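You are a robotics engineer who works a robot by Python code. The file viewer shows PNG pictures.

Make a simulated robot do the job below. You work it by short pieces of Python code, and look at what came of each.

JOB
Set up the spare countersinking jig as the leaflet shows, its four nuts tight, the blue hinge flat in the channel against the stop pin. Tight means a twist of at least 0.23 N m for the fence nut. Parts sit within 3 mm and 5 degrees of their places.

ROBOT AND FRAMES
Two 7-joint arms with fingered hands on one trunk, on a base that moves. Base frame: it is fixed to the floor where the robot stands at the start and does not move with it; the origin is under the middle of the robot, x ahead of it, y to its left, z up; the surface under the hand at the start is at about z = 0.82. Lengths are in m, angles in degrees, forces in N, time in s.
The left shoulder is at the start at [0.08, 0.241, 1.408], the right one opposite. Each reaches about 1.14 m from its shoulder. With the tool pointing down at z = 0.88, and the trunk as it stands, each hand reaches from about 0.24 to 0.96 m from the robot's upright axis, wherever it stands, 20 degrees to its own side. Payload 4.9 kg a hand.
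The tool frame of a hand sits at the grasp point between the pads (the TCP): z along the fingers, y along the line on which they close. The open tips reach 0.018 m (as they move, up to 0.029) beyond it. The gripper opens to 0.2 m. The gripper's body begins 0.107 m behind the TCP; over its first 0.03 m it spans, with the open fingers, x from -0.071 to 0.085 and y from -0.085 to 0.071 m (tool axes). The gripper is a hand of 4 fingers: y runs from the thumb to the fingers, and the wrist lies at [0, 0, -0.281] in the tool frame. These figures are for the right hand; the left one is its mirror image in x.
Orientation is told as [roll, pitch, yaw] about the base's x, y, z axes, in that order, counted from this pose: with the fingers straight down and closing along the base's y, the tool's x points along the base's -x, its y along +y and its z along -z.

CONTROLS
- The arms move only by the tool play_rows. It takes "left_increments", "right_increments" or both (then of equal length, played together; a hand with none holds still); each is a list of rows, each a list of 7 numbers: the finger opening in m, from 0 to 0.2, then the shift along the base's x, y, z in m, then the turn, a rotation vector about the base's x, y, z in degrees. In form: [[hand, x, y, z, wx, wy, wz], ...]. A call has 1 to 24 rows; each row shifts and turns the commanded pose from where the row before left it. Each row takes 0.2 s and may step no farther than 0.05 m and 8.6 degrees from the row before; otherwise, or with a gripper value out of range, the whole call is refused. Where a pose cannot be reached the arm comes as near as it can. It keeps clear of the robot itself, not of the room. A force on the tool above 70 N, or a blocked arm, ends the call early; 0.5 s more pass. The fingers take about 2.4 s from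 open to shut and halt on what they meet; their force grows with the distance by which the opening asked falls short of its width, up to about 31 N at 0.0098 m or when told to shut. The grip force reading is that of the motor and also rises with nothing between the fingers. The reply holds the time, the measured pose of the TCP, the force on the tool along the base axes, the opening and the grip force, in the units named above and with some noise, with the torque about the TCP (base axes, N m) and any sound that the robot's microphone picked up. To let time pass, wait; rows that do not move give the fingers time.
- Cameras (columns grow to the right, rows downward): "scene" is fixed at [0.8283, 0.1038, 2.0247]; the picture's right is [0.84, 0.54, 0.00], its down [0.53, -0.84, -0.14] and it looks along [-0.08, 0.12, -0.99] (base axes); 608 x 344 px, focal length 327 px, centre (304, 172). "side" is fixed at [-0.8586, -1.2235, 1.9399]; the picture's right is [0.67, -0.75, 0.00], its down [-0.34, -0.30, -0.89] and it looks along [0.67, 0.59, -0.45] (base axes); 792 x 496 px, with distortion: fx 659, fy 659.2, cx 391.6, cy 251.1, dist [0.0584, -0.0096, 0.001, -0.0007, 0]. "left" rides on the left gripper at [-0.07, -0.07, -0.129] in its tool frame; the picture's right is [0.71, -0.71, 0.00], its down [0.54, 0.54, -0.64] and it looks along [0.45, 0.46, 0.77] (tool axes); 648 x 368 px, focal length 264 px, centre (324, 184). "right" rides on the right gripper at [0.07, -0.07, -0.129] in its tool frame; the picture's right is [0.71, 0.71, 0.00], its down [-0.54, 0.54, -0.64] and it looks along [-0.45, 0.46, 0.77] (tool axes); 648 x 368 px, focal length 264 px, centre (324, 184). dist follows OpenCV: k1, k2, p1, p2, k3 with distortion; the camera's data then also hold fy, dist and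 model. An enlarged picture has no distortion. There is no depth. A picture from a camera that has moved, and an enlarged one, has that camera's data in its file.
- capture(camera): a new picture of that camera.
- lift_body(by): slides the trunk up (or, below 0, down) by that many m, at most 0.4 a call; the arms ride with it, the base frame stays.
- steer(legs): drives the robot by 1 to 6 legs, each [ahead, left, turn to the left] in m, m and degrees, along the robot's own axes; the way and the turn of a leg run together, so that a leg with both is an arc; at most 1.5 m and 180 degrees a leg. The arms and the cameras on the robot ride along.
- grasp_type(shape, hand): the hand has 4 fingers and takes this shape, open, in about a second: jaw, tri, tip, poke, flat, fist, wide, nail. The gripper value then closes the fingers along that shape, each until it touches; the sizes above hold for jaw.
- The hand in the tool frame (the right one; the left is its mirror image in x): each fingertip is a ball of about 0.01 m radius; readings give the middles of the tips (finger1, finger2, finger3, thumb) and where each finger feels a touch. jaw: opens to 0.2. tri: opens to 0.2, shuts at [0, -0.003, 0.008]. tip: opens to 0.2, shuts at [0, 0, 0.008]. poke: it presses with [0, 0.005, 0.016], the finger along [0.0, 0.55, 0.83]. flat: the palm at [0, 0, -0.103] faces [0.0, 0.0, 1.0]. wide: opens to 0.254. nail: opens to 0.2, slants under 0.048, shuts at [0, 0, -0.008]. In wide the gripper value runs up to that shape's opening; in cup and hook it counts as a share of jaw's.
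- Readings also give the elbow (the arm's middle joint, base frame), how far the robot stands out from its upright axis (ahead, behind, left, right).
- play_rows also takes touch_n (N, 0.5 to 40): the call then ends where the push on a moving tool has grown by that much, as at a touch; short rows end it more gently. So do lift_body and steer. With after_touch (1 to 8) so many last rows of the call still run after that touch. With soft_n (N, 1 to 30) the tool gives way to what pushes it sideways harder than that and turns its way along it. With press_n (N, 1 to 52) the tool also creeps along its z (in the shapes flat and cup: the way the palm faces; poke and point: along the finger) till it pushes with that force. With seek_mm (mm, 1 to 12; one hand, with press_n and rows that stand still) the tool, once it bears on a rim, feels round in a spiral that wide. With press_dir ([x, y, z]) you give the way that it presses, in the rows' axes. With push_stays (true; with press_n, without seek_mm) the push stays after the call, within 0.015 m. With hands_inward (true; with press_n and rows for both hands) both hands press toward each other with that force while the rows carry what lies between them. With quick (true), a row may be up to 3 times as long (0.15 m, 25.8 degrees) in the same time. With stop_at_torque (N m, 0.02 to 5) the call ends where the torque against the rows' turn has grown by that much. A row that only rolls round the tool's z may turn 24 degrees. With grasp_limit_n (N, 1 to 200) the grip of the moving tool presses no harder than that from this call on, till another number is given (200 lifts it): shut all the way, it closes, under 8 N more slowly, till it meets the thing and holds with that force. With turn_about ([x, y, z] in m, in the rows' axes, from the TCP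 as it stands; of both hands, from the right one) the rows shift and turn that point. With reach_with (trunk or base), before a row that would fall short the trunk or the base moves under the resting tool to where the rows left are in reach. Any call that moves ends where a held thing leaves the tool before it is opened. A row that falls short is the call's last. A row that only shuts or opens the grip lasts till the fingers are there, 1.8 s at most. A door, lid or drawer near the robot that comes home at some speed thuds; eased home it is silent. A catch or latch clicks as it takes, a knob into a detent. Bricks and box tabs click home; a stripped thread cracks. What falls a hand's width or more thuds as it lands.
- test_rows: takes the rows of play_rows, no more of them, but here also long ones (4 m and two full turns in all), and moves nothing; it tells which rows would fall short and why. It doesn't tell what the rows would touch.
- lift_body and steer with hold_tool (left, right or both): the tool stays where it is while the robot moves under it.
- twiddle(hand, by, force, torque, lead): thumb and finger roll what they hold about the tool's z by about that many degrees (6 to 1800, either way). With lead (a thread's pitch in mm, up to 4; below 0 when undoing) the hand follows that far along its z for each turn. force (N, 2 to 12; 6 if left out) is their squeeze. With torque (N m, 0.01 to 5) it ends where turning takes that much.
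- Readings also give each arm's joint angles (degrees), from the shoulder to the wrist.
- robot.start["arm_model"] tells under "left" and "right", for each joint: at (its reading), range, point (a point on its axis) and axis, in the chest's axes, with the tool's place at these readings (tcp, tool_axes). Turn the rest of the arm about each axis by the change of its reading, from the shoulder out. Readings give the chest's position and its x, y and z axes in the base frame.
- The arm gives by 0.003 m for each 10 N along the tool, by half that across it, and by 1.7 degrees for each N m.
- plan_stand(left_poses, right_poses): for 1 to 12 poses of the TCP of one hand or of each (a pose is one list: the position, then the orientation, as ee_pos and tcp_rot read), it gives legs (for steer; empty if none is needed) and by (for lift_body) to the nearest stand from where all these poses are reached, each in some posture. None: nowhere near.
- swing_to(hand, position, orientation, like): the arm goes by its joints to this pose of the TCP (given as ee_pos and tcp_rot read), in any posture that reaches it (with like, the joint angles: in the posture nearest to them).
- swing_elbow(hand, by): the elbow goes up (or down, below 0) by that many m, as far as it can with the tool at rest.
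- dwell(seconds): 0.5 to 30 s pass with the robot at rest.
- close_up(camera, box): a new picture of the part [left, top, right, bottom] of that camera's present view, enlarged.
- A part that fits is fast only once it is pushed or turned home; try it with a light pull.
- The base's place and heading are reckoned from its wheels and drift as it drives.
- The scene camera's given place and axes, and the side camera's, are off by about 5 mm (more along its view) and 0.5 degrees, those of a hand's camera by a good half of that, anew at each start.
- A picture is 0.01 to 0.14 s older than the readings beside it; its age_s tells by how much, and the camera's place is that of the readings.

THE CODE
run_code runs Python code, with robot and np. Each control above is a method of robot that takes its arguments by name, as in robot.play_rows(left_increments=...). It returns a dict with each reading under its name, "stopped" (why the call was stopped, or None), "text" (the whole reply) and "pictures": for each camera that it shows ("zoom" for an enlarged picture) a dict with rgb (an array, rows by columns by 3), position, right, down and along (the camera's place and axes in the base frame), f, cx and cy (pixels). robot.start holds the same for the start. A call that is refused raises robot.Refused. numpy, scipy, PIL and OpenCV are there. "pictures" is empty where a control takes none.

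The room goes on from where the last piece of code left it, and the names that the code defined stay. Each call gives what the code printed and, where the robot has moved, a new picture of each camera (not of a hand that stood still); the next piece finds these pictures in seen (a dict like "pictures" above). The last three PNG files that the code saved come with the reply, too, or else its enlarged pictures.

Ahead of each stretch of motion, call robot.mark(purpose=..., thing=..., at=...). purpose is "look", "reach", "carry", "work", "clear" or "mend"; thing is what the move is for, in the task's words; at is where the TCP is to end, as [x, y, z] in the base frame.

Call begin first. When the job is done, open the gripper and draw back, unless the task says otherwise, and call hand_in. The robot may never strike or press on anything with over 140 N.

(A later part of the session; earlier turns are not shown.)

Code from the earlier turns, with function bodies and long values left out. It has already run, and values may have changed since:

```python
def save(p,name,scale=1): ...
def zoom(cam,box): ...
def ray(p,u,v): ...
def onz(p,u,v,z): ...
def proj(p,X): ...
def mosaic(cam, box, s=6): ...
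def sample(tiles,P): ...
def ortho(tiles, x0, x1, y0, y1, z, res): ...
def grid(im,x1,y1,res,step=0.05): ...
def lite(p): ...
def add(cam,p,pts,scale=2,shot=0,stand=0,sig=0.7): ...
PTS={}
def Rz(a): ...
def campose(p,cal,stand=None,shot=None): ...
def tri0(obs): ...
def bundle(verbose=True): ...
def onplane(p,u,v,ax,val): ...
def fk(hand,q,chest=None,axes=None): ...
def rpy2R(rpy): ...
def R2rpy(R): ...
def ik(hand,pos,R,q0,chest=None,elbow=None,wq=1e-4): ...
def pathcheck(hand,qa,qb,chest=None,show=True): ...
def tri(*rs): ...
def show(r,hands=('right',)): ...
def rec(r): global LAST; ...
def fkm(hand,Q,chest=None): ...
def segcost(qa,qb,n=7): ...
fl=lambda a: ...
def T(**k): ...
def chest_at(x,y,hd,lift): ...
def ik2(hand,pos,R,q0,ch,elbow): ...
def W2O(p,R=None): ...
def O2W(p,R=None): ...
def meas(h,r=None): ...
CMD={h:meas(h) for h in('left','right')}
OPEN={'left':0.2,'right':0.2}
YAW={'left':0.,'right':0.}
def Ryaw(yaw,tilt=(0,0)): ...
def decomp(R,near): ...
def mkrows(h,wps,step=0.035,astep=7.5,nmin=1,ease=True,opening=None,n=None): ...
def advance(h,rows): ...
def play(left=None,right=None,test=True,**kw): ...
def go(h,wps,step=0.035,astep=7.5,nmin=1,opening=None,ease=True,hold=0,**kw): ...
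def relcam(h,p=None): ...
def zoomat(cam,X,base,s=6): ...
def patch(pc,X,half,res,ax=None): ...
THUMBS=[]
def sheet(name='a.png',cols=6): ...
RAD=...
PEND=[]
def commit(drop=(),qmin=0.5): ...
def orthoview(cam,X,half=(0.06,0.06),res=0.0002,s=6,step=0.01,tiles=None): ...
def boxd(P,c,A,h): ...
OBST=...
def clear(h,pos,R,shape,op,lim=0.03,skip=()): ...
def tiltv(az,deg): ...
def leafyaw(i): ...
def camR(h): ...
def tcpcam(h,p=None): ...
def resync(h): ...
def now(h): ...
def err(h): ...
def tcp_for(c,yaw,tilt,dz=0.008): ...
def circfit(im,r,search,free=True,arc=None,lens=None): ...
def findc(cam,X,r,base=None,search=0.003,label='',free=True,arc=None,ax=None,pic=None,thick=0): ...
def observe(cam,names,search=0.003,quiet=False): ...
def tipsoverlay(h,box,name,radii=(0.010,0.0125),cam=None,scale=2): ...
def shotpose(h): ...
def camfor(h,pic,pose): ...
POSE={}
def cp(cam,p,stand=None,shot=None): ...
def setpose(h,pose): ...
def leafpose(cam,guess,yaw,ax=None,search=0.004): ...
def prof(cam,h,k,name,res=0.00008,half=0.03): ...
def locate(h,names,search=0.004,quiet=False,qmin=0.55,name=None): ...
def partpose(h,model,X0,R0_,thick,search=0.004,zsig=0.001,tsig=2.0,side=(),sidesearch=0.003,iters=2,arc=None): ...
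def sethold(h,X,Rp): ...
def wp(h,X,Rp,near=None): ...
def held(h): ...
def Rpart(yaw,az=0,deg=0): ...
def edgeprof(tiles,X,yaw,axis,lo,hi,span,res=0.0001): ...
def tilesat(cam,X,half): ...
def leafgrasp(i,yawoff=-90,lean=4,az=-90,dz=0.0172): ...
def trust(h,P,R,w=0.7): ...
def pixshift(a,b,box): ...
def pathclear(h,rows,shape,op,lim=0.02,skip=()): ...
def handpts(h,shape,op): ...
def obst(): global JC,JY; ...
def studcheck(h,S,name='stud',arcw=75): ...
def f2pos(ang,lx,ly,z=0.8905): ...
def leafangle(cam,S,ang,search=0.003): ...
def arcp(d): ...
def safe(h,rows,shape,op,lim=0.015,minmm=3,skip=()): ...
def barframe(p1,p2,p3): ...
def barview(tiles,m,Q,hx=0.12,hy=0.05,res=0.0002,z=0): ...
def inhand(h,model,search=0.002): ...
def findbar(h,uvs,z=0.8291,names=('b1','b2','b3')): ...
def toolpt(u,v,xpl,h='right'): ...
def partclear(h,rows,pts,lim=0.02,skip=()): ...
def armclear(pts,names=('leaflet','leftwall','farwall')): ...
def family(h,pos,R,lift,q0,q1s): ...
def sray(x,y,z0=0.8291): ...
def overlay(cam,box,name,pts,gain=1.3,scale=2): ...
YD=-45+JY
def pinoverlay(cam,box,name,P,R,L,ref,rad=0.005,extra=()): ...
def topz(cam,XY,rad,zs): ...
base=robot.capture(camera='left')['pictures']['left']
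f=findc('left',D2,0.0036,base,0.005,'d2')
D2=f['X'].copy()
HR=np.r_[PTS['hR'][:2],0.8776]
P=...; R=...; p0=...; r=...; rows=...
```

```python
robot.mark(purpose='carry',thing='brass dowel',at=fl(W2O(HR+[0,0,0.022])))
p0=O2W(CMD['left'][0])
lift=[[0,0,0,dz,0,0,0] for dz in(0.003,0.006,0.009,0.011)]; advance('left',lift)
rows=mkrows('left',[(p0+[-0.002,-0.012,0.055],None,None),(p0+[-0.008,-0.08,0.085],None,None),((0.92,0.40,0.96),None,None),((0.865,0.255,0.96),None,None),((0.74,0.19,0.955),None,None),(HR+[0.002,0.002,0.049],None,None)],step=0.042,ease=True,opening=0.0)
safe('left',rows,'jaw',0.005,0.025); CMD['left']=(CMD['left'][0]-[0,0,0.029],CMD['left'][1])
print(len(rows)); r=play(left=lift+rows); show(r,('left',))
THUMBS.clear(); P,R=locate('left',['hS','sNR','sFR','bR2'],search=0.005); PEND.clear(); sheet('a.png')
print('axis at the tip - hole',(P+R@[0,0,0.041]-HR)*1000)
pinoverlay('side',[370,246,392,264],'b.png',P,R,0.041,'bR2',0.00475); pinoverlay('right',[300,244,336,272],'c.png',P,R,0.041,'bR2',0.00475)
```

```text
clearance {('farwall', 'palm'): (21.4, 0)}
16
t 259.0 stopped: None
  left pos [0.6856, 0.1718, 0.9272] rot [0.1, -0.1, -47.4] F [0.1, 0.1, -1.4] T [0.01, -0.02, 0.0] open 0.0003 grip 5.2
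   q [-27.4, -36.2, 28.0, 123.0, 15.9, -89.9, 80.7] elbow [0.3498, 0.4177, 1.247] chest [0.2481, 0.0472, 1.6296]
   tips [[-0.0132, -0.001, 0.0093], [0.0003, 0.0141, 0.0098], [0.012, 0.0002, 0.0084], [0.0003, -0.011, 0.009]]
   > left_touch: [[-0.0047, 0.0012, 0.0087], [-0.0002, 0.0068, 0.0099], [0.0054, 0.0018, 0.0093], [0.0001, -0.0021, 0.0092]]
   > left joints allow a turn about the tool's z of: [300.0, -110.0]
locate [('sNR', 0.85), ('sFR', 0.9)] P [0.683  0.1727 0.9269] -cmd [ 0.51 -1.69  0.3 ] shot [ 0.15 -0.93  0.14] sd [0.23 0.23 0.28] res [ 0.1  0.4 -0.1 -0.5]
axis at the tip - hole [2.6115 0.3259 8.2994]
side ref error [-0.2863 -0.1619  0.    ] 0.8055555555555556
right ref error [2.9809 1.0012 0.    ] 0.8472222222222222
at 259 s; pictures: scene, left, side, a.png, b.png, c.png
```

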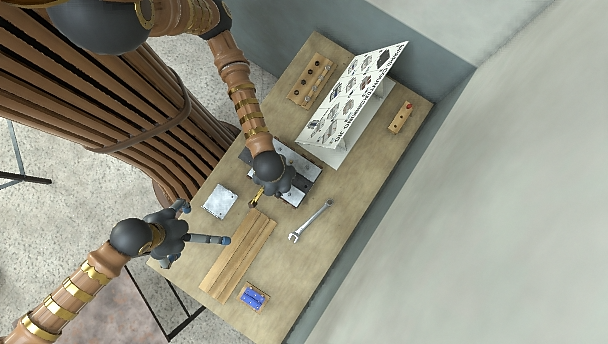

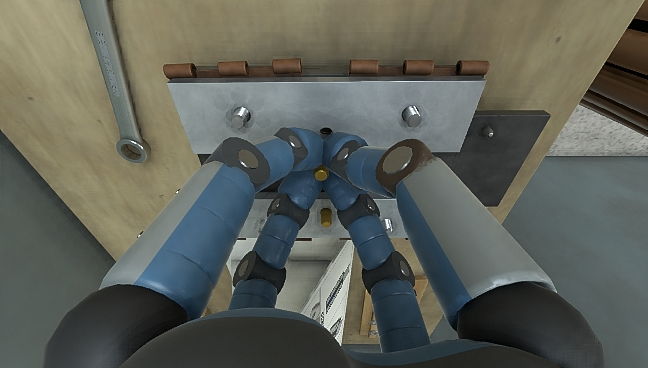

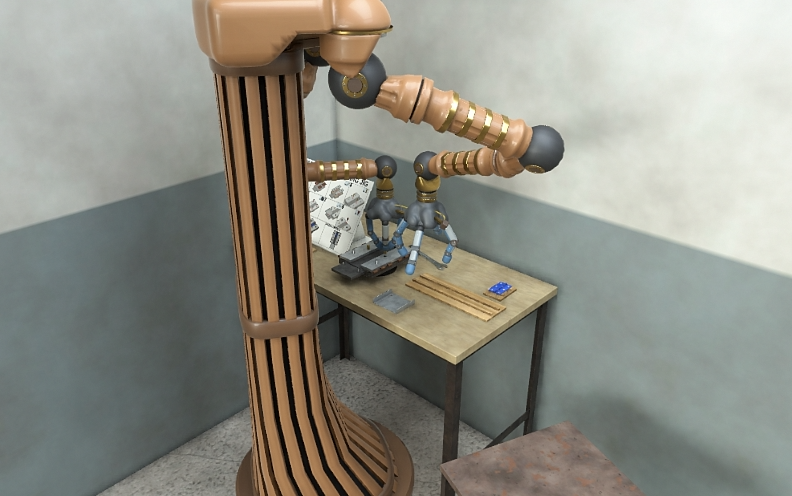

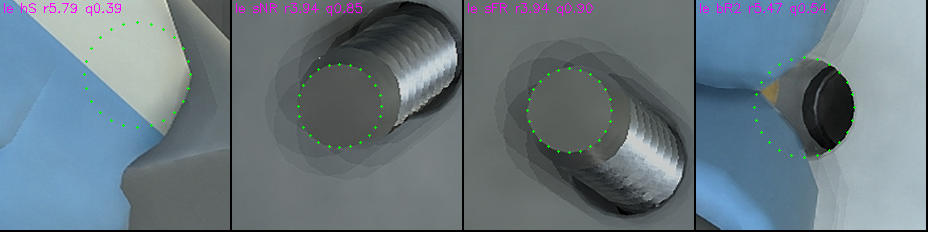

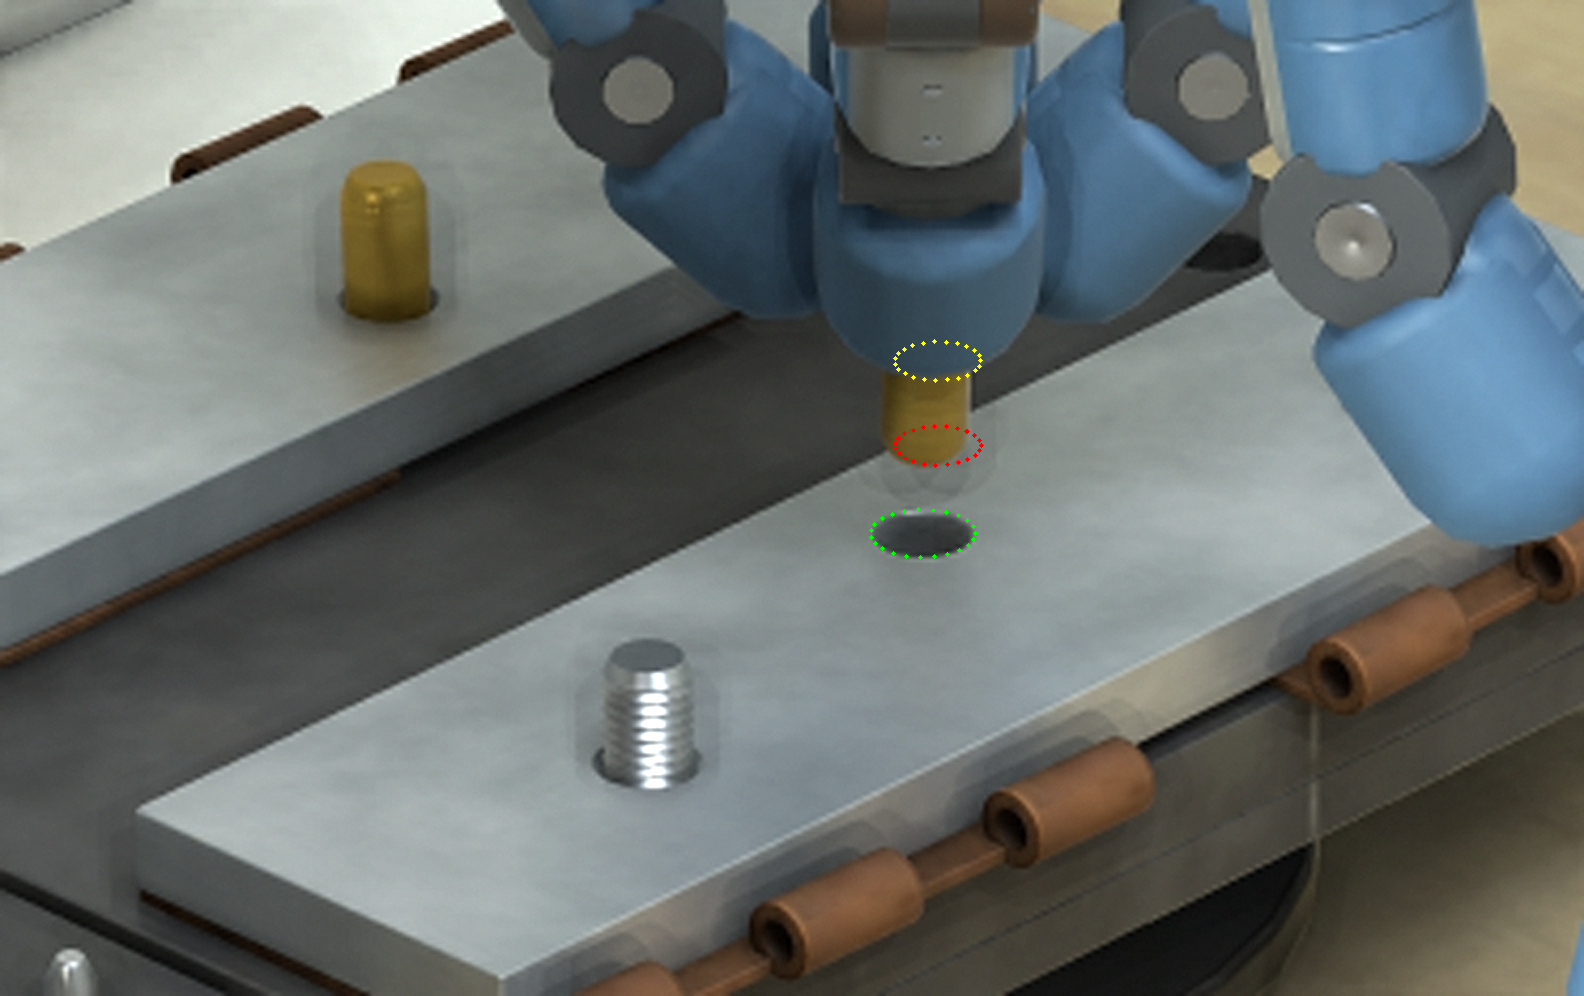

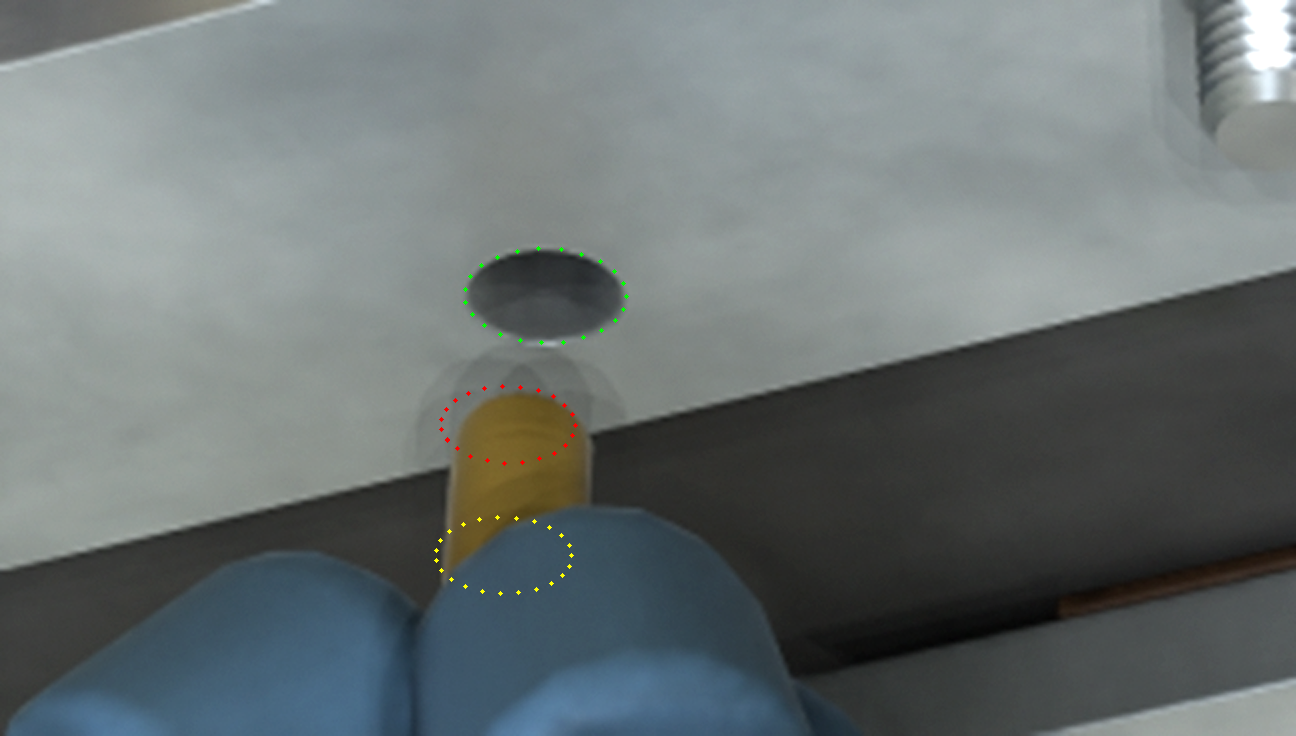

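```python
CMD['left']=W2O(P,R); dh=np.array([0.0002,0.0015,0])
r=go('left',[(HR-dh+[0,0,0.0438],YD,(0,0))],nmin=2,opening=0.0,ease=False)
THUMBS.clear(); P,R=locate('left',['sNR','sFR'],search=0.004); PEND.clear(); THUMBS.clear()
e=P+dh+R@[0,0,0.041]-HR; print('tip - hole',e*1000)
pinoverlay('side',[370,246,392,264],'b.png',P+dh,R,0.041,'bR2',0.00475); pinoverlay('right',[300,244,336,272],'c.png',P+dh,R,0.041,'bR2',0.00475)
```

```text
locate [('sNR', 0.88), ('sFR', 0.93)] P [0.6812 0.1714 0.9218] -cmd [0.87 0.45 0.44] shot [ 0.74 -1.04  1.32] sd [0.23 0.23 0.29] res [ 0.3  0.7 -0.4 -0.7]
tip - hole [0.9616 0.4625 3.2388]
side ref error [-0.2415 -0.1552  0.    ] 0.8333333333333334
right ref error [2.9667 1.3589 0.    ] 0.7222222222222222
at 260 s; pictures: scene, left, side, b.png, c.png
```

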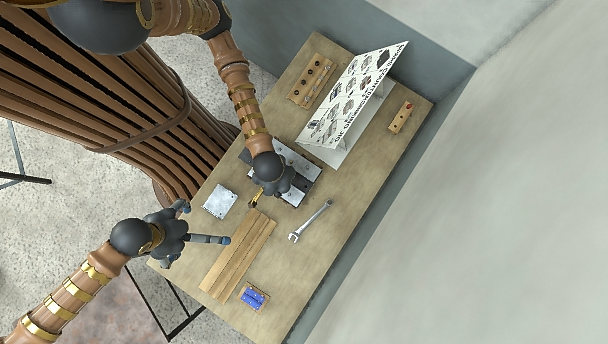

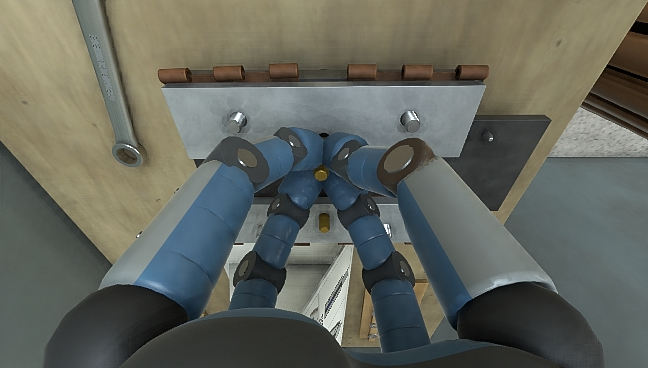

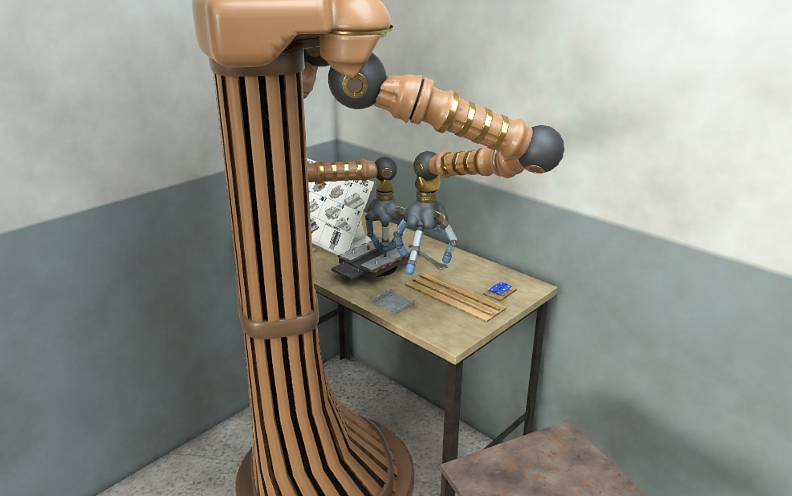

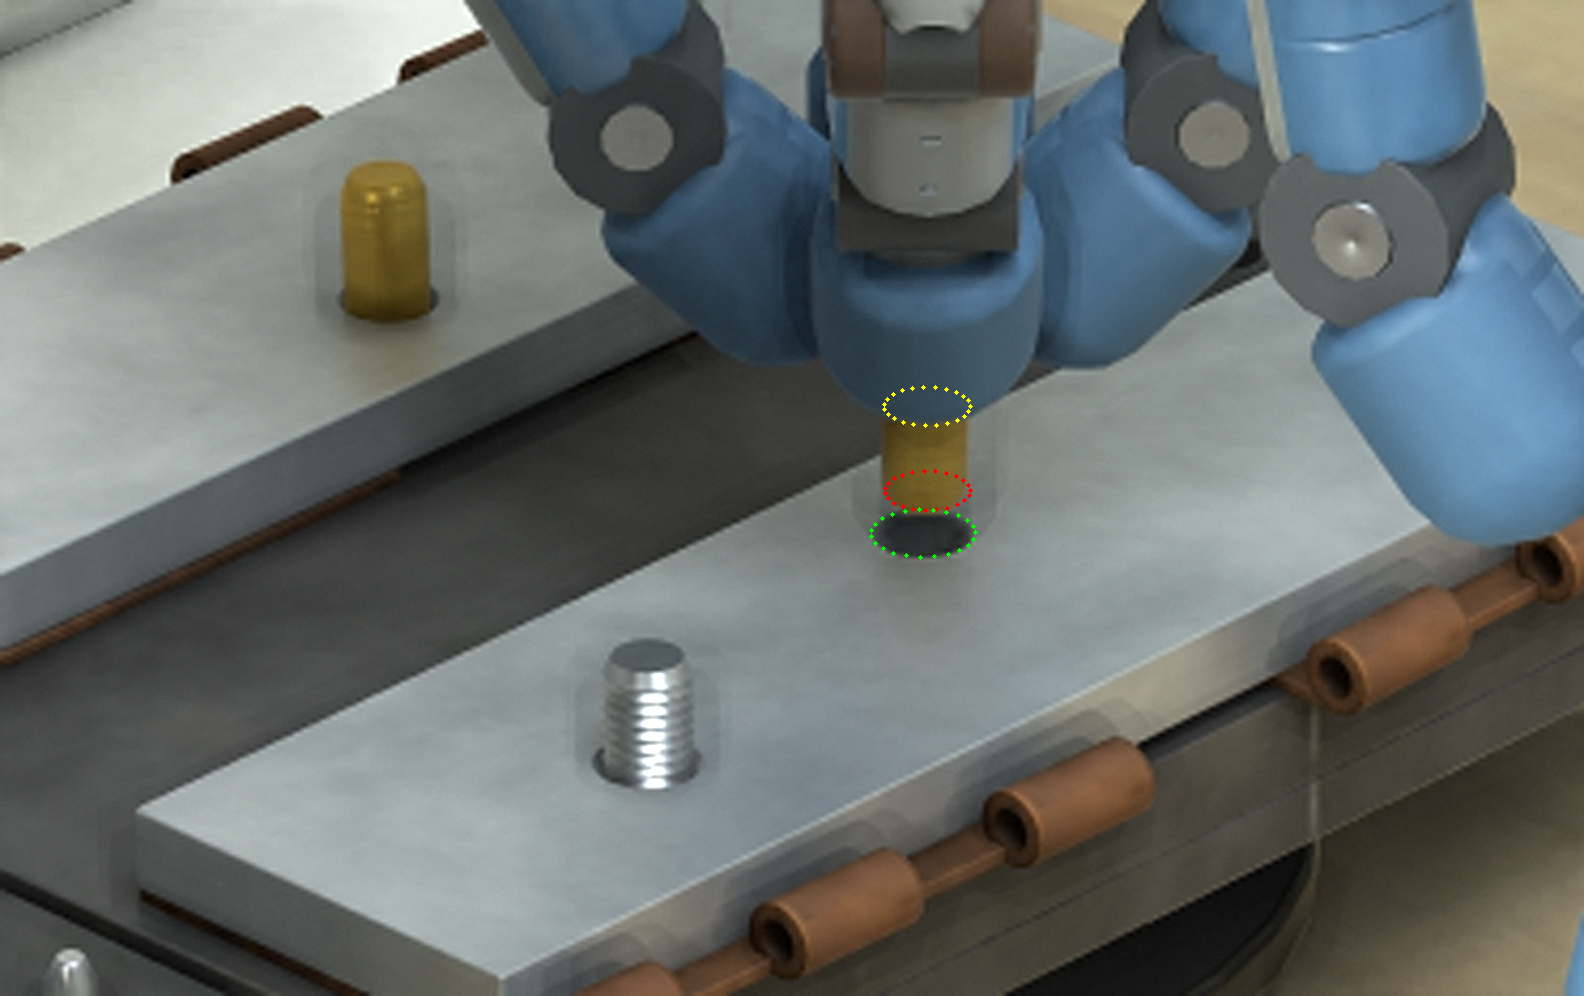

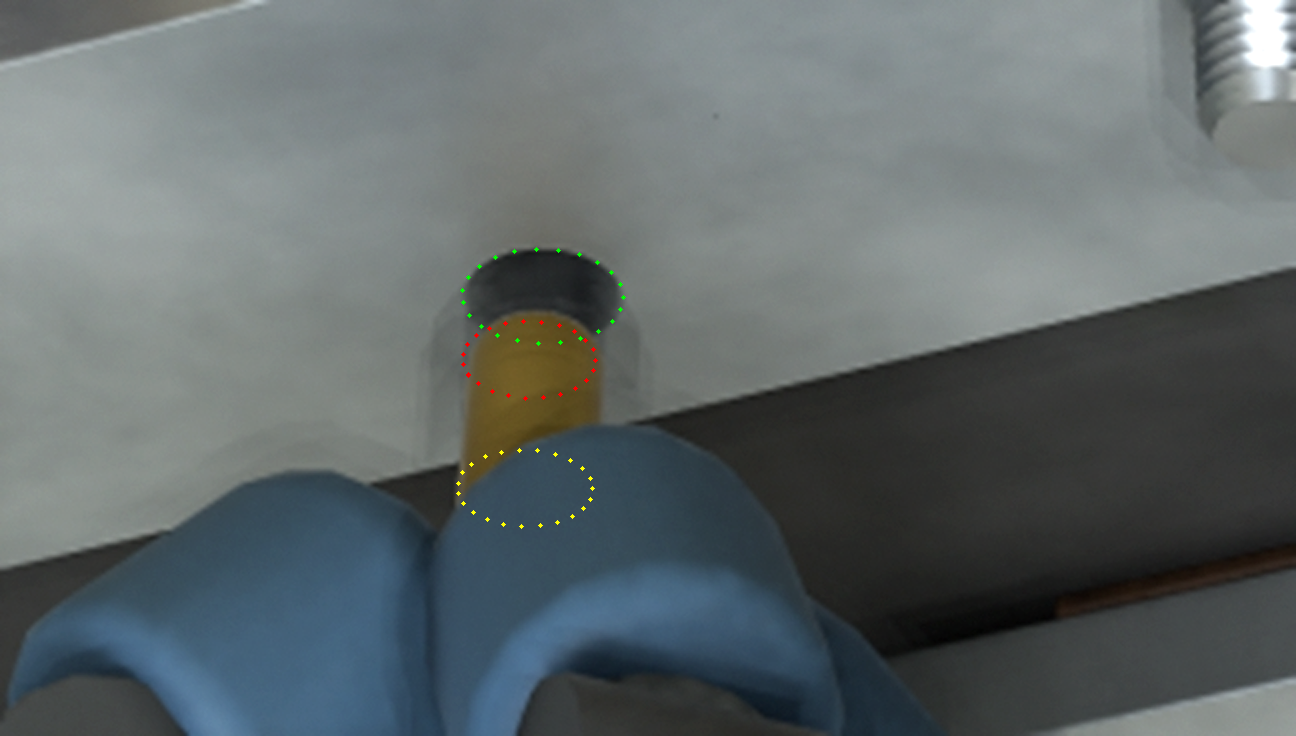

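```python
CMD['left']=W2O(P,R); dz=P[2]-0.9005; n=int(np.ceil((dz-0.001)/0.003))
rows=[[0,-0.0006,-0.0004,-0.001,0,0,0]]+[[0,0,0,-(dz-0.001)/n,0,0,0]]*n
r=play(left=rows,touch_n=4); show(r,('left',))
if r['stopped'] is None:
    robot.mark(purpose='clear',thing='brass dowel',at=fl(CMD['left'][0]+[0,0,0.03]))
    r=play(left=[[0.03,0,0,0,0,0,0]]); show(r,('left',))
    THUMBS.clear(); P,R=locate('left',['sNR','sFR'],search=0.004); PEND.clear()
    print(topz('left',PTS['hR'],0.0036,0.893),topz('left',PTS['hL'],0.0036,0.893)); sheet('a.png')
```

```text
t 261.7 stopped: None
  left pos [0.6826, 0.1717, 0.9004] rot [0.1, -0.1, -47.4] F [0.3, 0.6, 0.3] T [-0.01, -0.01, -0.01] open 0.0013 grip 4.5
   q [-27.0, -35.8, 26.5, 119.5, 15.0, -86.6, 80.6] elbow [0.3476, 0.4155, 1.2469] chest [0.248, 0.0472, 1.6297]
   tips [[-0.0132, -0.001, 0.0093], [-0.0001, 0.0136, 0.0104], [0.012, 0.0002, 0.0084], [0.0003, -0.011, 0.009]]
   > left_touch: [[-0.0046, 0.001, 0.0087], [0.0005, 0.0066, 0.0084], [0.0047, 0.0022, 0.0082], [0.0001, -0.004, 0.0093]]
   > left joints allow a turn about the tool's z of: [310.0, -110.0]
t 263.0 stopped: None
  left pos [0.6818, 0.1703, 0.9003] rot [0.1, -0.1, -47.4] F [0.0, -0.1, -0.4] T [0.01, 0.0, -0.03] open 0.0296 grip 0.1
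   q [-27.0, -35.7, 26.5, 119.4, 15.0, -86.6, 80.6] elbow [0.3497, 0.4138, 1.2451] chest [0.2479, 0.0473, 1.6297]
   tips [[-0.023, 0.0, 0.0079], [0.0, 0.0251, 0.0079], [0.0254, 0.0008, 0.008], [-0.0002, -0.0258, 0.0074]]
   > left_mean force: [0.08, 0.14, -0.26]
   > right_mean force: [0.17, 0.21, 0.06]
   > left joints allow a turn about the tool's z of: [310.0, -110.0]
Traceback (most recent call last):
  File "code158", line 7, in <module>
    THUMBS.clear(); P,R=locate('left',['sNR','sFR'],search=0.004); PEND.clear()
                        ~~~~~~^^^^^^^^^^^^^^^^^^^^^^^^^^^^^^^^^^^
  File "code38", line 16, in locate
    oo,Rc=campose(obs[0]['pic'],np.zeros(6),STAND[CURSTAND],s.x); R=Rc@camR(h).T; P=oo-R@MOUNT[h]
                  ~~~^^^
IndexError: list index out of range
at 263 s; pictures: scene, left, side, 1265_zoom.png, 1266_zoom.png
```

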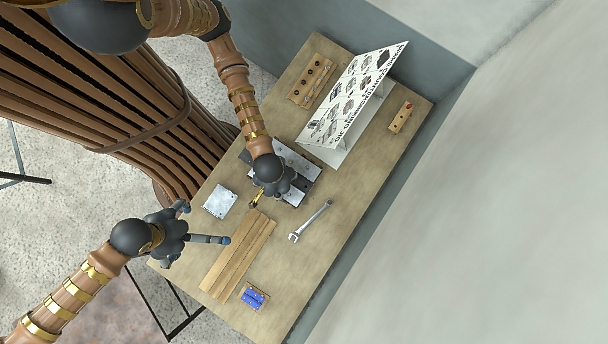

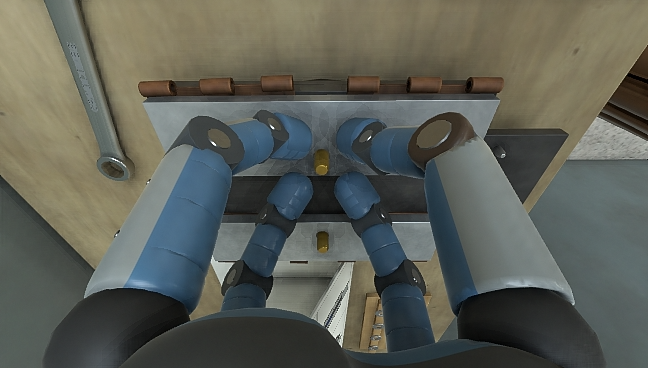

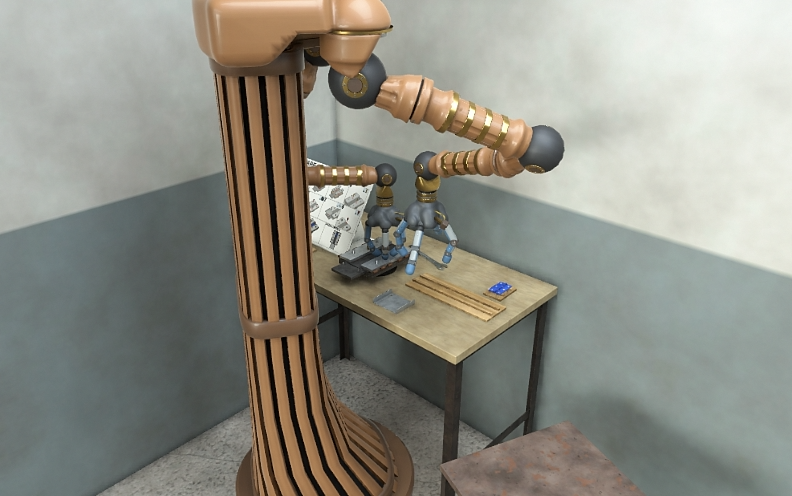

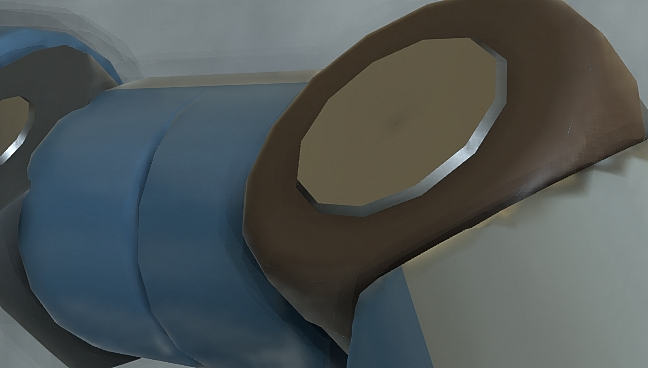

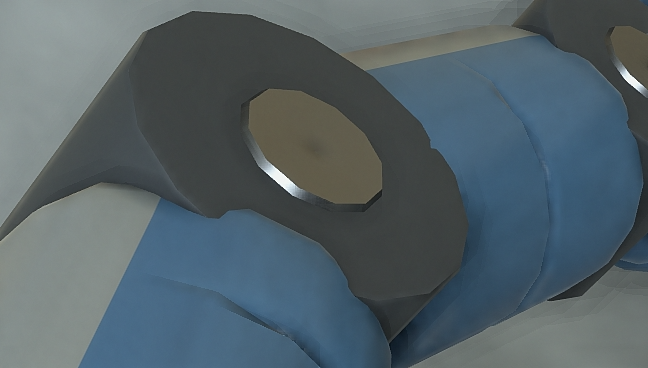

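```python
PEND.clear(); THUMBS.clear(); POSE.pop('left',None)
print(topz('left',PTS['hR'],0.0036,0.893),topz('left',PTS['hL'],0.0036,0.893)); THUMBS.clear()
OBST['dR']=(np.r_[PTS['hR'][:2],0.885],np.eye(3),np.array([0.0048,0.0048,0.009]))
OBST['wboard']=(np.array([0.5723,0.579,0.823]),np.eye(3),np.array([0.0495,0.11,0.0036]))
OBST['wrail']=(np.array([0.5976,0.579,0.8307]),np.eye(3),np.array([0.006,0.105,0.0041]))
YW=-90.0; p0=O2W(CMD['left'][0]); W1=PTS['w1']
robot.mark(purpose='reach',thing='washer',at=fl(W2O(W1+[0,0,0.0175])))
rows=mkrows('left',[(p0+[0,0,0.028],YD,(0,0),0.03),((0.615,0.25,0.95),-62,None,0.04),((0.585,0.40,0.925),-85,None,0.045),(W1+[0,0,0.038],YW,None,0.045)],step=0.04,ease='soft')
r=play(left=safe('left',rows,'jaw',None,0.02)); show(r,('left',))
P,R=locate('left',['w1','w2','w3','n1','n2'],search=0.005); sheet('a.png')
save(zoom('left',[250,90,400,200]),'b.png',2)
```

```text
(np.float64(0.8949471534623299), 0.8333333333333334) (np.float64(0.8941369758223879), 0.5694444444444444)
clearance {('dR', 'tip'): (6.2, 0), ('barR', 'tip'): (11.4, 0), ('leaves', 'tip'): (15.1, 0), ('leaflet', 'finger'): (13.1, 12), ('wrail', 'tip'): (19.5, 12)}
t 266.0 stopped: None
  left pos [0.601, 0.5053, 0.8756] rot [-0.2, 0.0, -90.5] F [-0.3, -0.8, 0.5] T [-0.01, 0.0, -0.03] open 0.0445 grip 0.1
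   q [-11.9, -53.2, 45.5, 106.7, 37.9, -68.6, -1.8] elbow [0.2308, 0.4677, 1.3377] chest [0.2481, 0.0477, 1.6292]
   tips [[-0.0322, -0.0002, 0.0083], [0.0006, 0.031, 0.0071], [0.0327, 0.0003, 0.008], [0.0003, -0.0319, 0.0085]]
   > left joints allow a turn about the tool's z of: [190.0, -80.0]
locate [('w1', 0.99), ('w3', 0.93), ('n1', 0.85)] P [0.5955 0.5033 0.8753] -cmd [-2.07 -0.98  0.44] shot [ 0.14 -1.92  0.16] sd [0.23 0.24 0.37] res [ 0.1 -0.4 -0.6  0.6  0.3 -0.3]
at 266 s; pictures: scene, left, side, a.png, b.png
```

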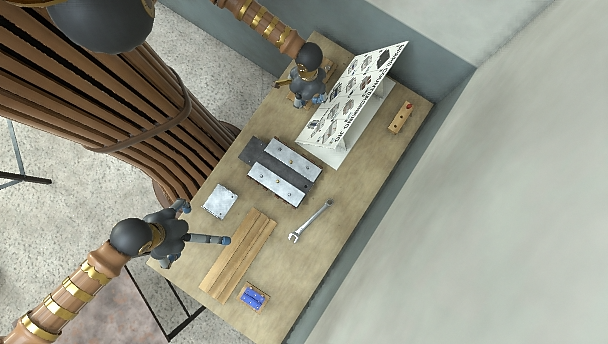

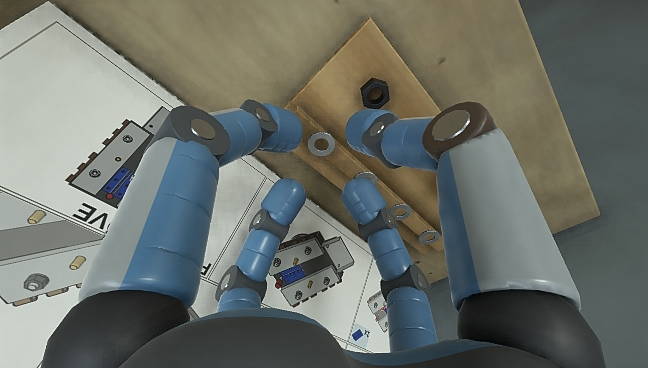

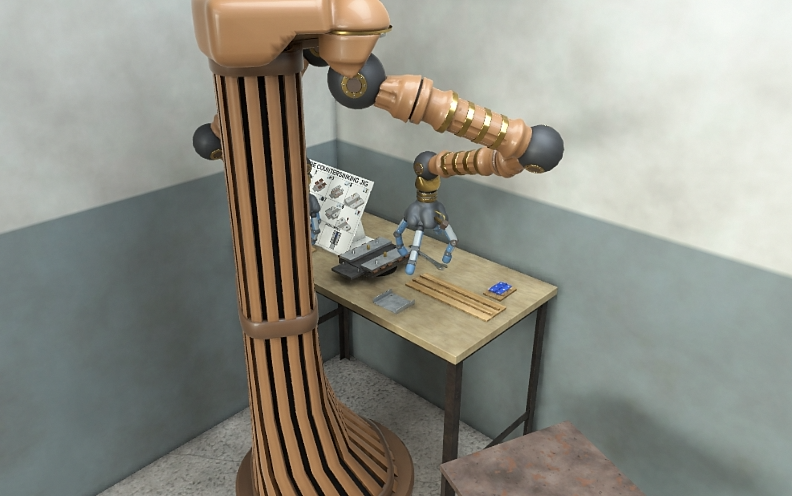

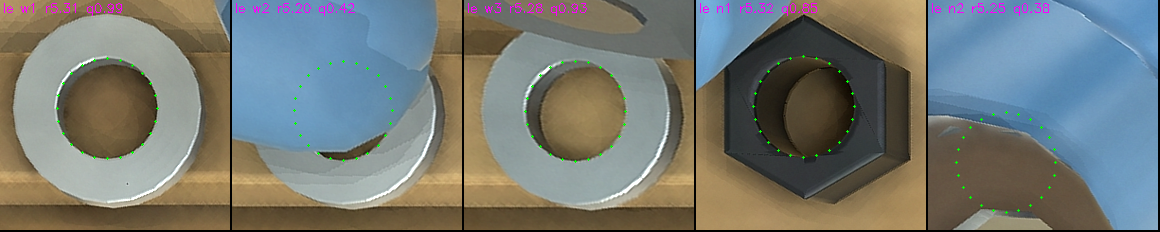

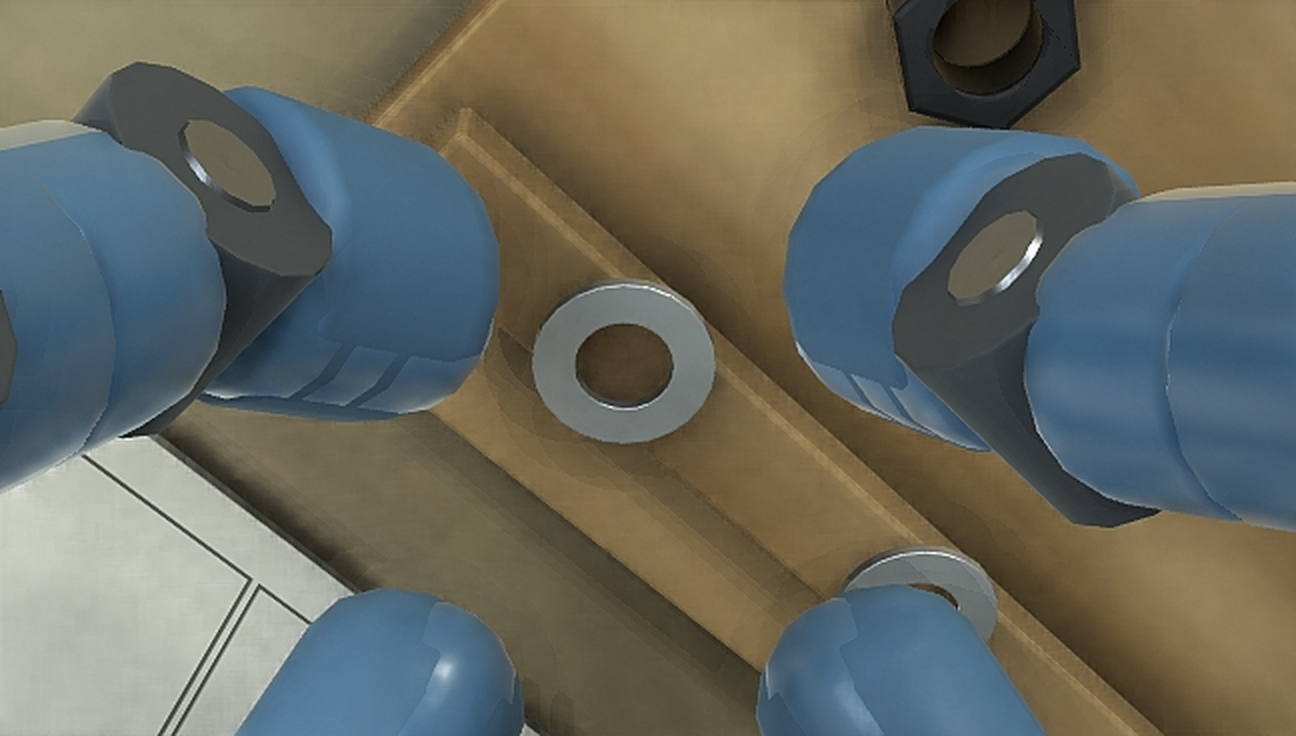

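```python
import inspect
PEND.clear()
print({k:np.round(v,4).tolist() for k,v in PTS.items() if k[0] in 'wn' or k[0]=='s' or k in('hS','tL','tR')})
print({k:v for k,v in RAD.items()})
print(now('left')[0], O2W(*CMD['left'])[0], YAW, OPEN)
pl=robot.capture(camera='left')['pictures']['left']; save(pl,'a.png',2)
ps=robot.capture(camera='scene')['pictures']['scene']; save(ps,'b.png',2)
pd=robot.capture(camera='side')['pictures']['side']; save(pd,'c.png',1.5)
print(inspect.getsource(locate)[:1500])
```

```text
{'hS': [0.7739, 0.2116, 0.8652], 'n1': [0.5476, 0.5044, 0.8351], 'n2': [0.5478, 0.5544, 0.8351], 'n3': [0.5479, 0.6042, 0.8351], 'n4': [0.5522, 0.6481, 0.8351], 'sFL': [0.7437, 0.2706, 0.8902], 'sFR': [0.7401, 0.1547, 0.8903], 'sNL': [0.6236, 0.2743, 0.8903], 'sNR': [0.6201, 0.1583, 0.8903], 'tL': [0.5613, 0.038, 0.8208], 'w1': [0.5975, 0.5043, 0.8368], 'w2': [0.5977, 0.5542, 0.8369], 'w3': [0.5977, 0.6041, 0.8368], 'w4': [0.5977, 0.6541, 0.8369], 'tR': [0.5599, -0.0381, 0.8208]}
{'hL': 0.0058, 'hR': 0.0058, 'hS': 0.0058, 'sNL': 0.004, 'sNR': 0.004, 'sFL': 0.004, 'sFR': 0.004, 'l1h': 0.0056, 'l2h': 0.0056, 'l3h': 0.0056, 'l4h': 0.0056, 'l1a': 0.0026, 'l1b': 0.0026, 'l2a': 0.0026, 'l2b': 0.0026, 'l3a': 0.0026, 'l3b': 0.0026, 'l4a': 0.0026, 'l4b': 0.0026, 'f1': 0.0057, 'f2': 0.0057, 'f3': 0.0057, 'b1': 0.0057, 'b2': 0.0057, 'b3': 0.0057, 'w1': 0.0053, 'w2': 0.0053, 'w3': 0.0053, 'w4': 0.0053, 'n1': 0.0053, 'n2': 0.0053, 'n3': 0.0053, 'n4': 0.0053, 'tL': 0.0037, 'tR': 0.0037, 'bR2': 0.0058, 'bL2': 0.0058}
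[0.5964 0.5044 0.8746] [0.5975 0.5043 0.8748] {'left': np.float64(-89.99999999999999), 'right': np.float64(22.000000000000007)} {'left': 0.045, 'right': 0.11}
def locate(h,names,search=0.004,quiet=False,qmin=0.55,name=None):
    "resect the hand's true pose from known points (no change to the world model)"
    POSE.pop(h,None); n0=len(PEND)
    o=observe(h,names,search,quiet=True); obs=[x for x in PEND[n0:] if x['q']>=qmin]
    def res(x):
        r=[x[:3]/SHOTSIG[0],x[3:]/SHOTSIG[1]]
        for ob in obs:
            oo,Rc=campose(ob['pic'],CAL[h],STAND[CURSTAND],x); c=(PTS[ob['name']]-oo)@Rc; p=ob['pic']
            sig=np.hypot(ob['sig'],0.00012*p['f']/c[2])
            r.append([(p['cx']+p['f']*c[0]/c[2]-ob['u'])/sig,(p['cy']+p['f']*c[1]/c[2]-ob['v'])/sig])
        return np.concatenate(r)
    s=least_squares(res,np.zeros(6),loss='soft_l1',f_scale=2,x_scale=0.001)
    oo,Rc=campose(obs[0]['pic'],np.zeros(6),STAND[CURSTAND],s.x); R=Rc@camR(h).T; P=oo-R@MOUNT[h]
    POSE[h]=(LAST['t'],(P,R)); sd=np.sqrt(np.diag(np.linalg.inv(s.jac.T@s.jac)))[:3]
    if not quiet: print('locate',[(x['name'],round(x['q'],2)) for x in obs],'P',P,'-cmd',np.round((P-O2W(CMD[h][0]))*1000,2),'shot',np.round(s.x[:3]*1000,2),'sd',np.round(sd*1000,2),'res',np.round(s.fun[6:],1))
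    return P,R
at 266 s; pictures: a.png, b.png, c.png
```

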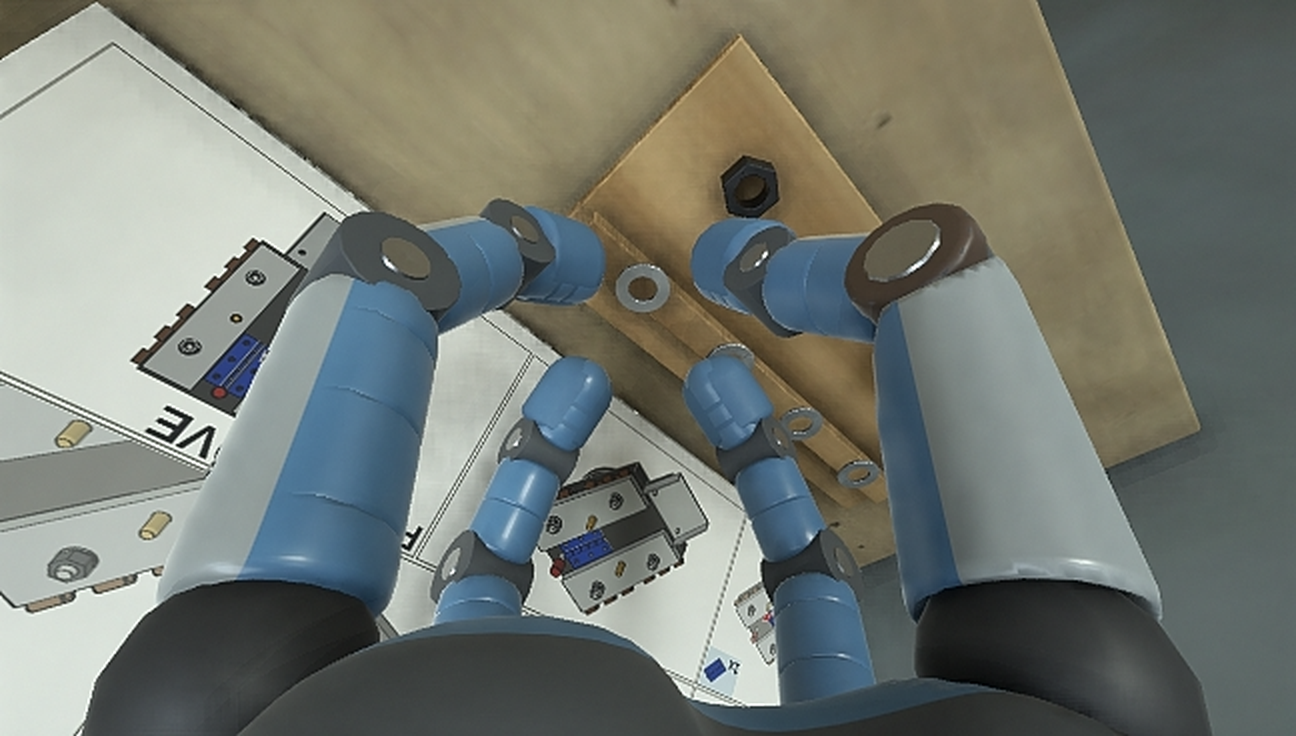

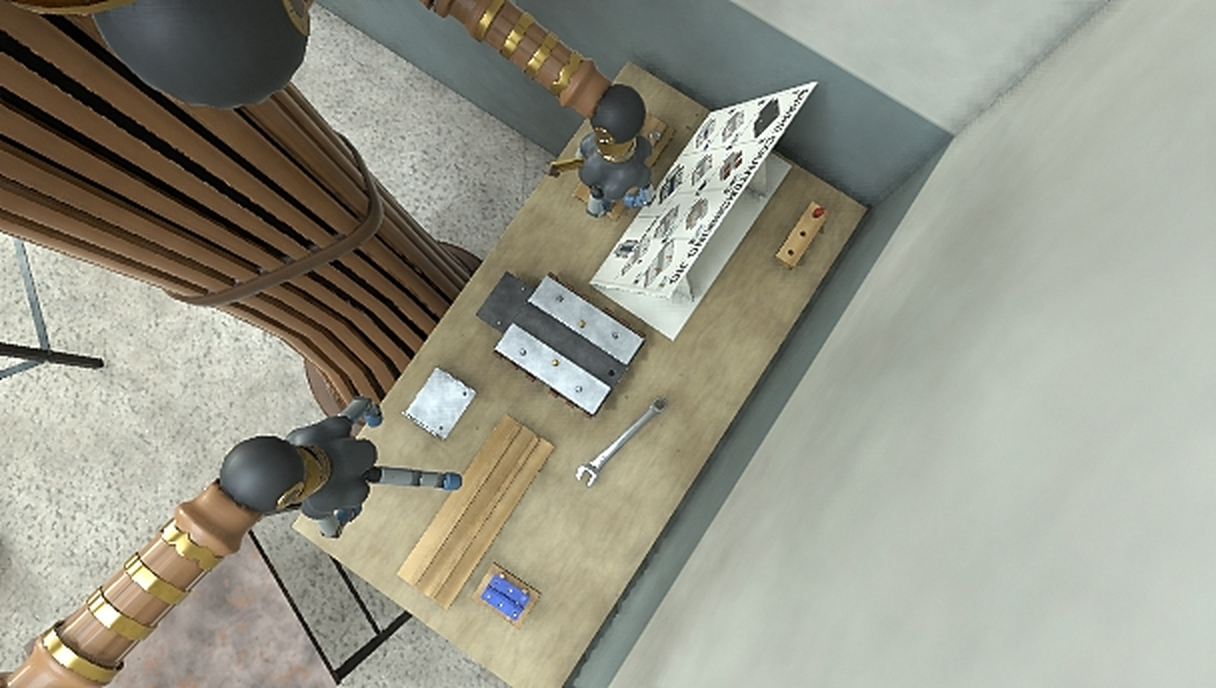

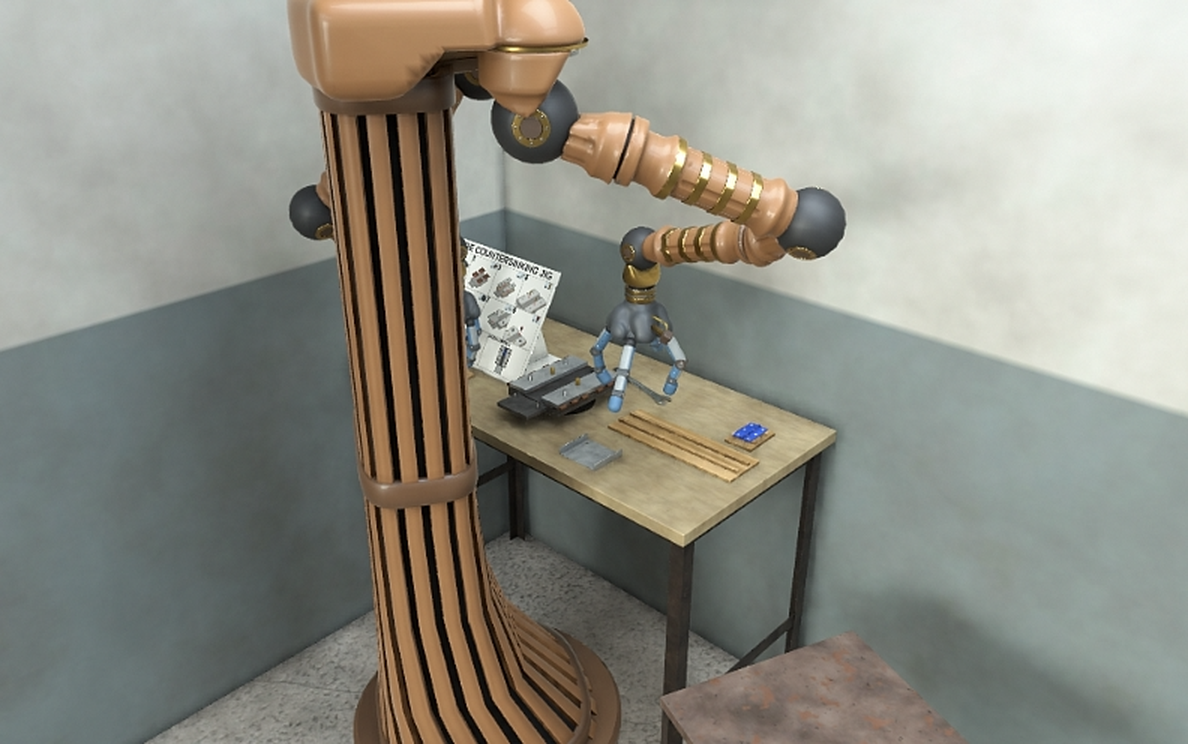

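```python
Ps=[]
for i in range(2):
    P,R=locate('left',['w1','n1','w3','w4']); Ps.append(P)
PEND.clear(); THUMBS.clear()
trust('left',np.mean(Ps,0),R,0.85)
W=PTS['w1']
robot.mark(purpose='reach',thing='washer',at=list(W2O([W[0],W[1],0.8545])))
rows=mkrows('left',[((W[0],W[1],0.8605),-90,(0,0),0.018)],step=0.005,nmin=3)
rows+=[[0.018,0,0,0,0,0,0]]
print(np.round(rows,4))
r=play(left=rows); show(r,('left',))
P,R=locate('left',['w1','n1','w3','w4']); PEND.clear(); sheet('b.png')
z=zoom('left',(250,80,400,200)); save(z,'a.png',1.5)
```

```text
locate [('w1', 0.99), ('n1', 0.83), ('w3', 0.93), ('w4', 0.83)] P [0.5955 0.5033 0.8753] -cmd [-2.08 -1.02  0.51] shot [ 0.11 -1.96  0.22] sd [0.22 0.21 0.33] res [ 0.2 -0.5  0.2 -0.3 -0.4  0.3 -0.2  0.4]
locate [('w1', 0.99), ('n1', 0.83), ('w3', 0.89), ('w4', 0.83)] P [0.5955 0.5033 0.8753] -cmd [-2.07 -1.01  0.5 ] shot [ 0.12 -1.95  0.21] sd [0.22 0.21 0.33] res [ 0.2 -0.5  0.2 -0.3 -0.4  0.3 -0.2  0.4]
[[ 0.0405  0.0003  0.0001 -0.0025  0.0079 -0.024  -0.0226]
 [ 0.0315  0.0006  0.0003 -0.0049  0.0158 -0.0479 -0.0452]
 [ 0.0225  0.0006  0.0003 -0.0049  0.0158 -0.0479 -0.0452]
 [ 0.018   0.0003  0.0001 -0.0025  0.0079 -0.0239 -0.0226]
 [ 0.018   0.      0.      0.      0.      0.      0.    ]]
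t 267.5 stopped: None
  left pos [0.6032, 0.5046, 0.86] rot [-0.1, 0.1, -90.5] F [0.4, 0.4, -0.7] T [0.0, -0.01, -0.02] open 0.0202 grip 1.9
   q [-12.4, -52.1, 45.3, 104.3, 37.3, -67.2, -2.3] elbow [0.2337, 0.4651, 1.3306] chest [0.2482, 0.0478, 1.6292]
   tips [[-0.0177, -0.0003, 0.0066], [0.0003, 0.0169, 0.0077], [0.0172, -0.0003, 0.0072], [-0.0002, -0.0183, 0.0069]]
   > left joints allow a turn about the tool's z of: [190.0, -80.0]
locate [('w1', 0.6), ('n1', 0.83), ('w3', 0.89)] P [0.598  0.5041 0.8604] -cmd [ 0.48 -0.18 -0.11] shot [ 1.09 -0.56  0.16] sd [0.23 0.24 0.36] res [ 0.4 -0.7  0.5 -0.  -1.3  0.9]
at 267 s; pictures: scene, left, side, b.png, a.png
```

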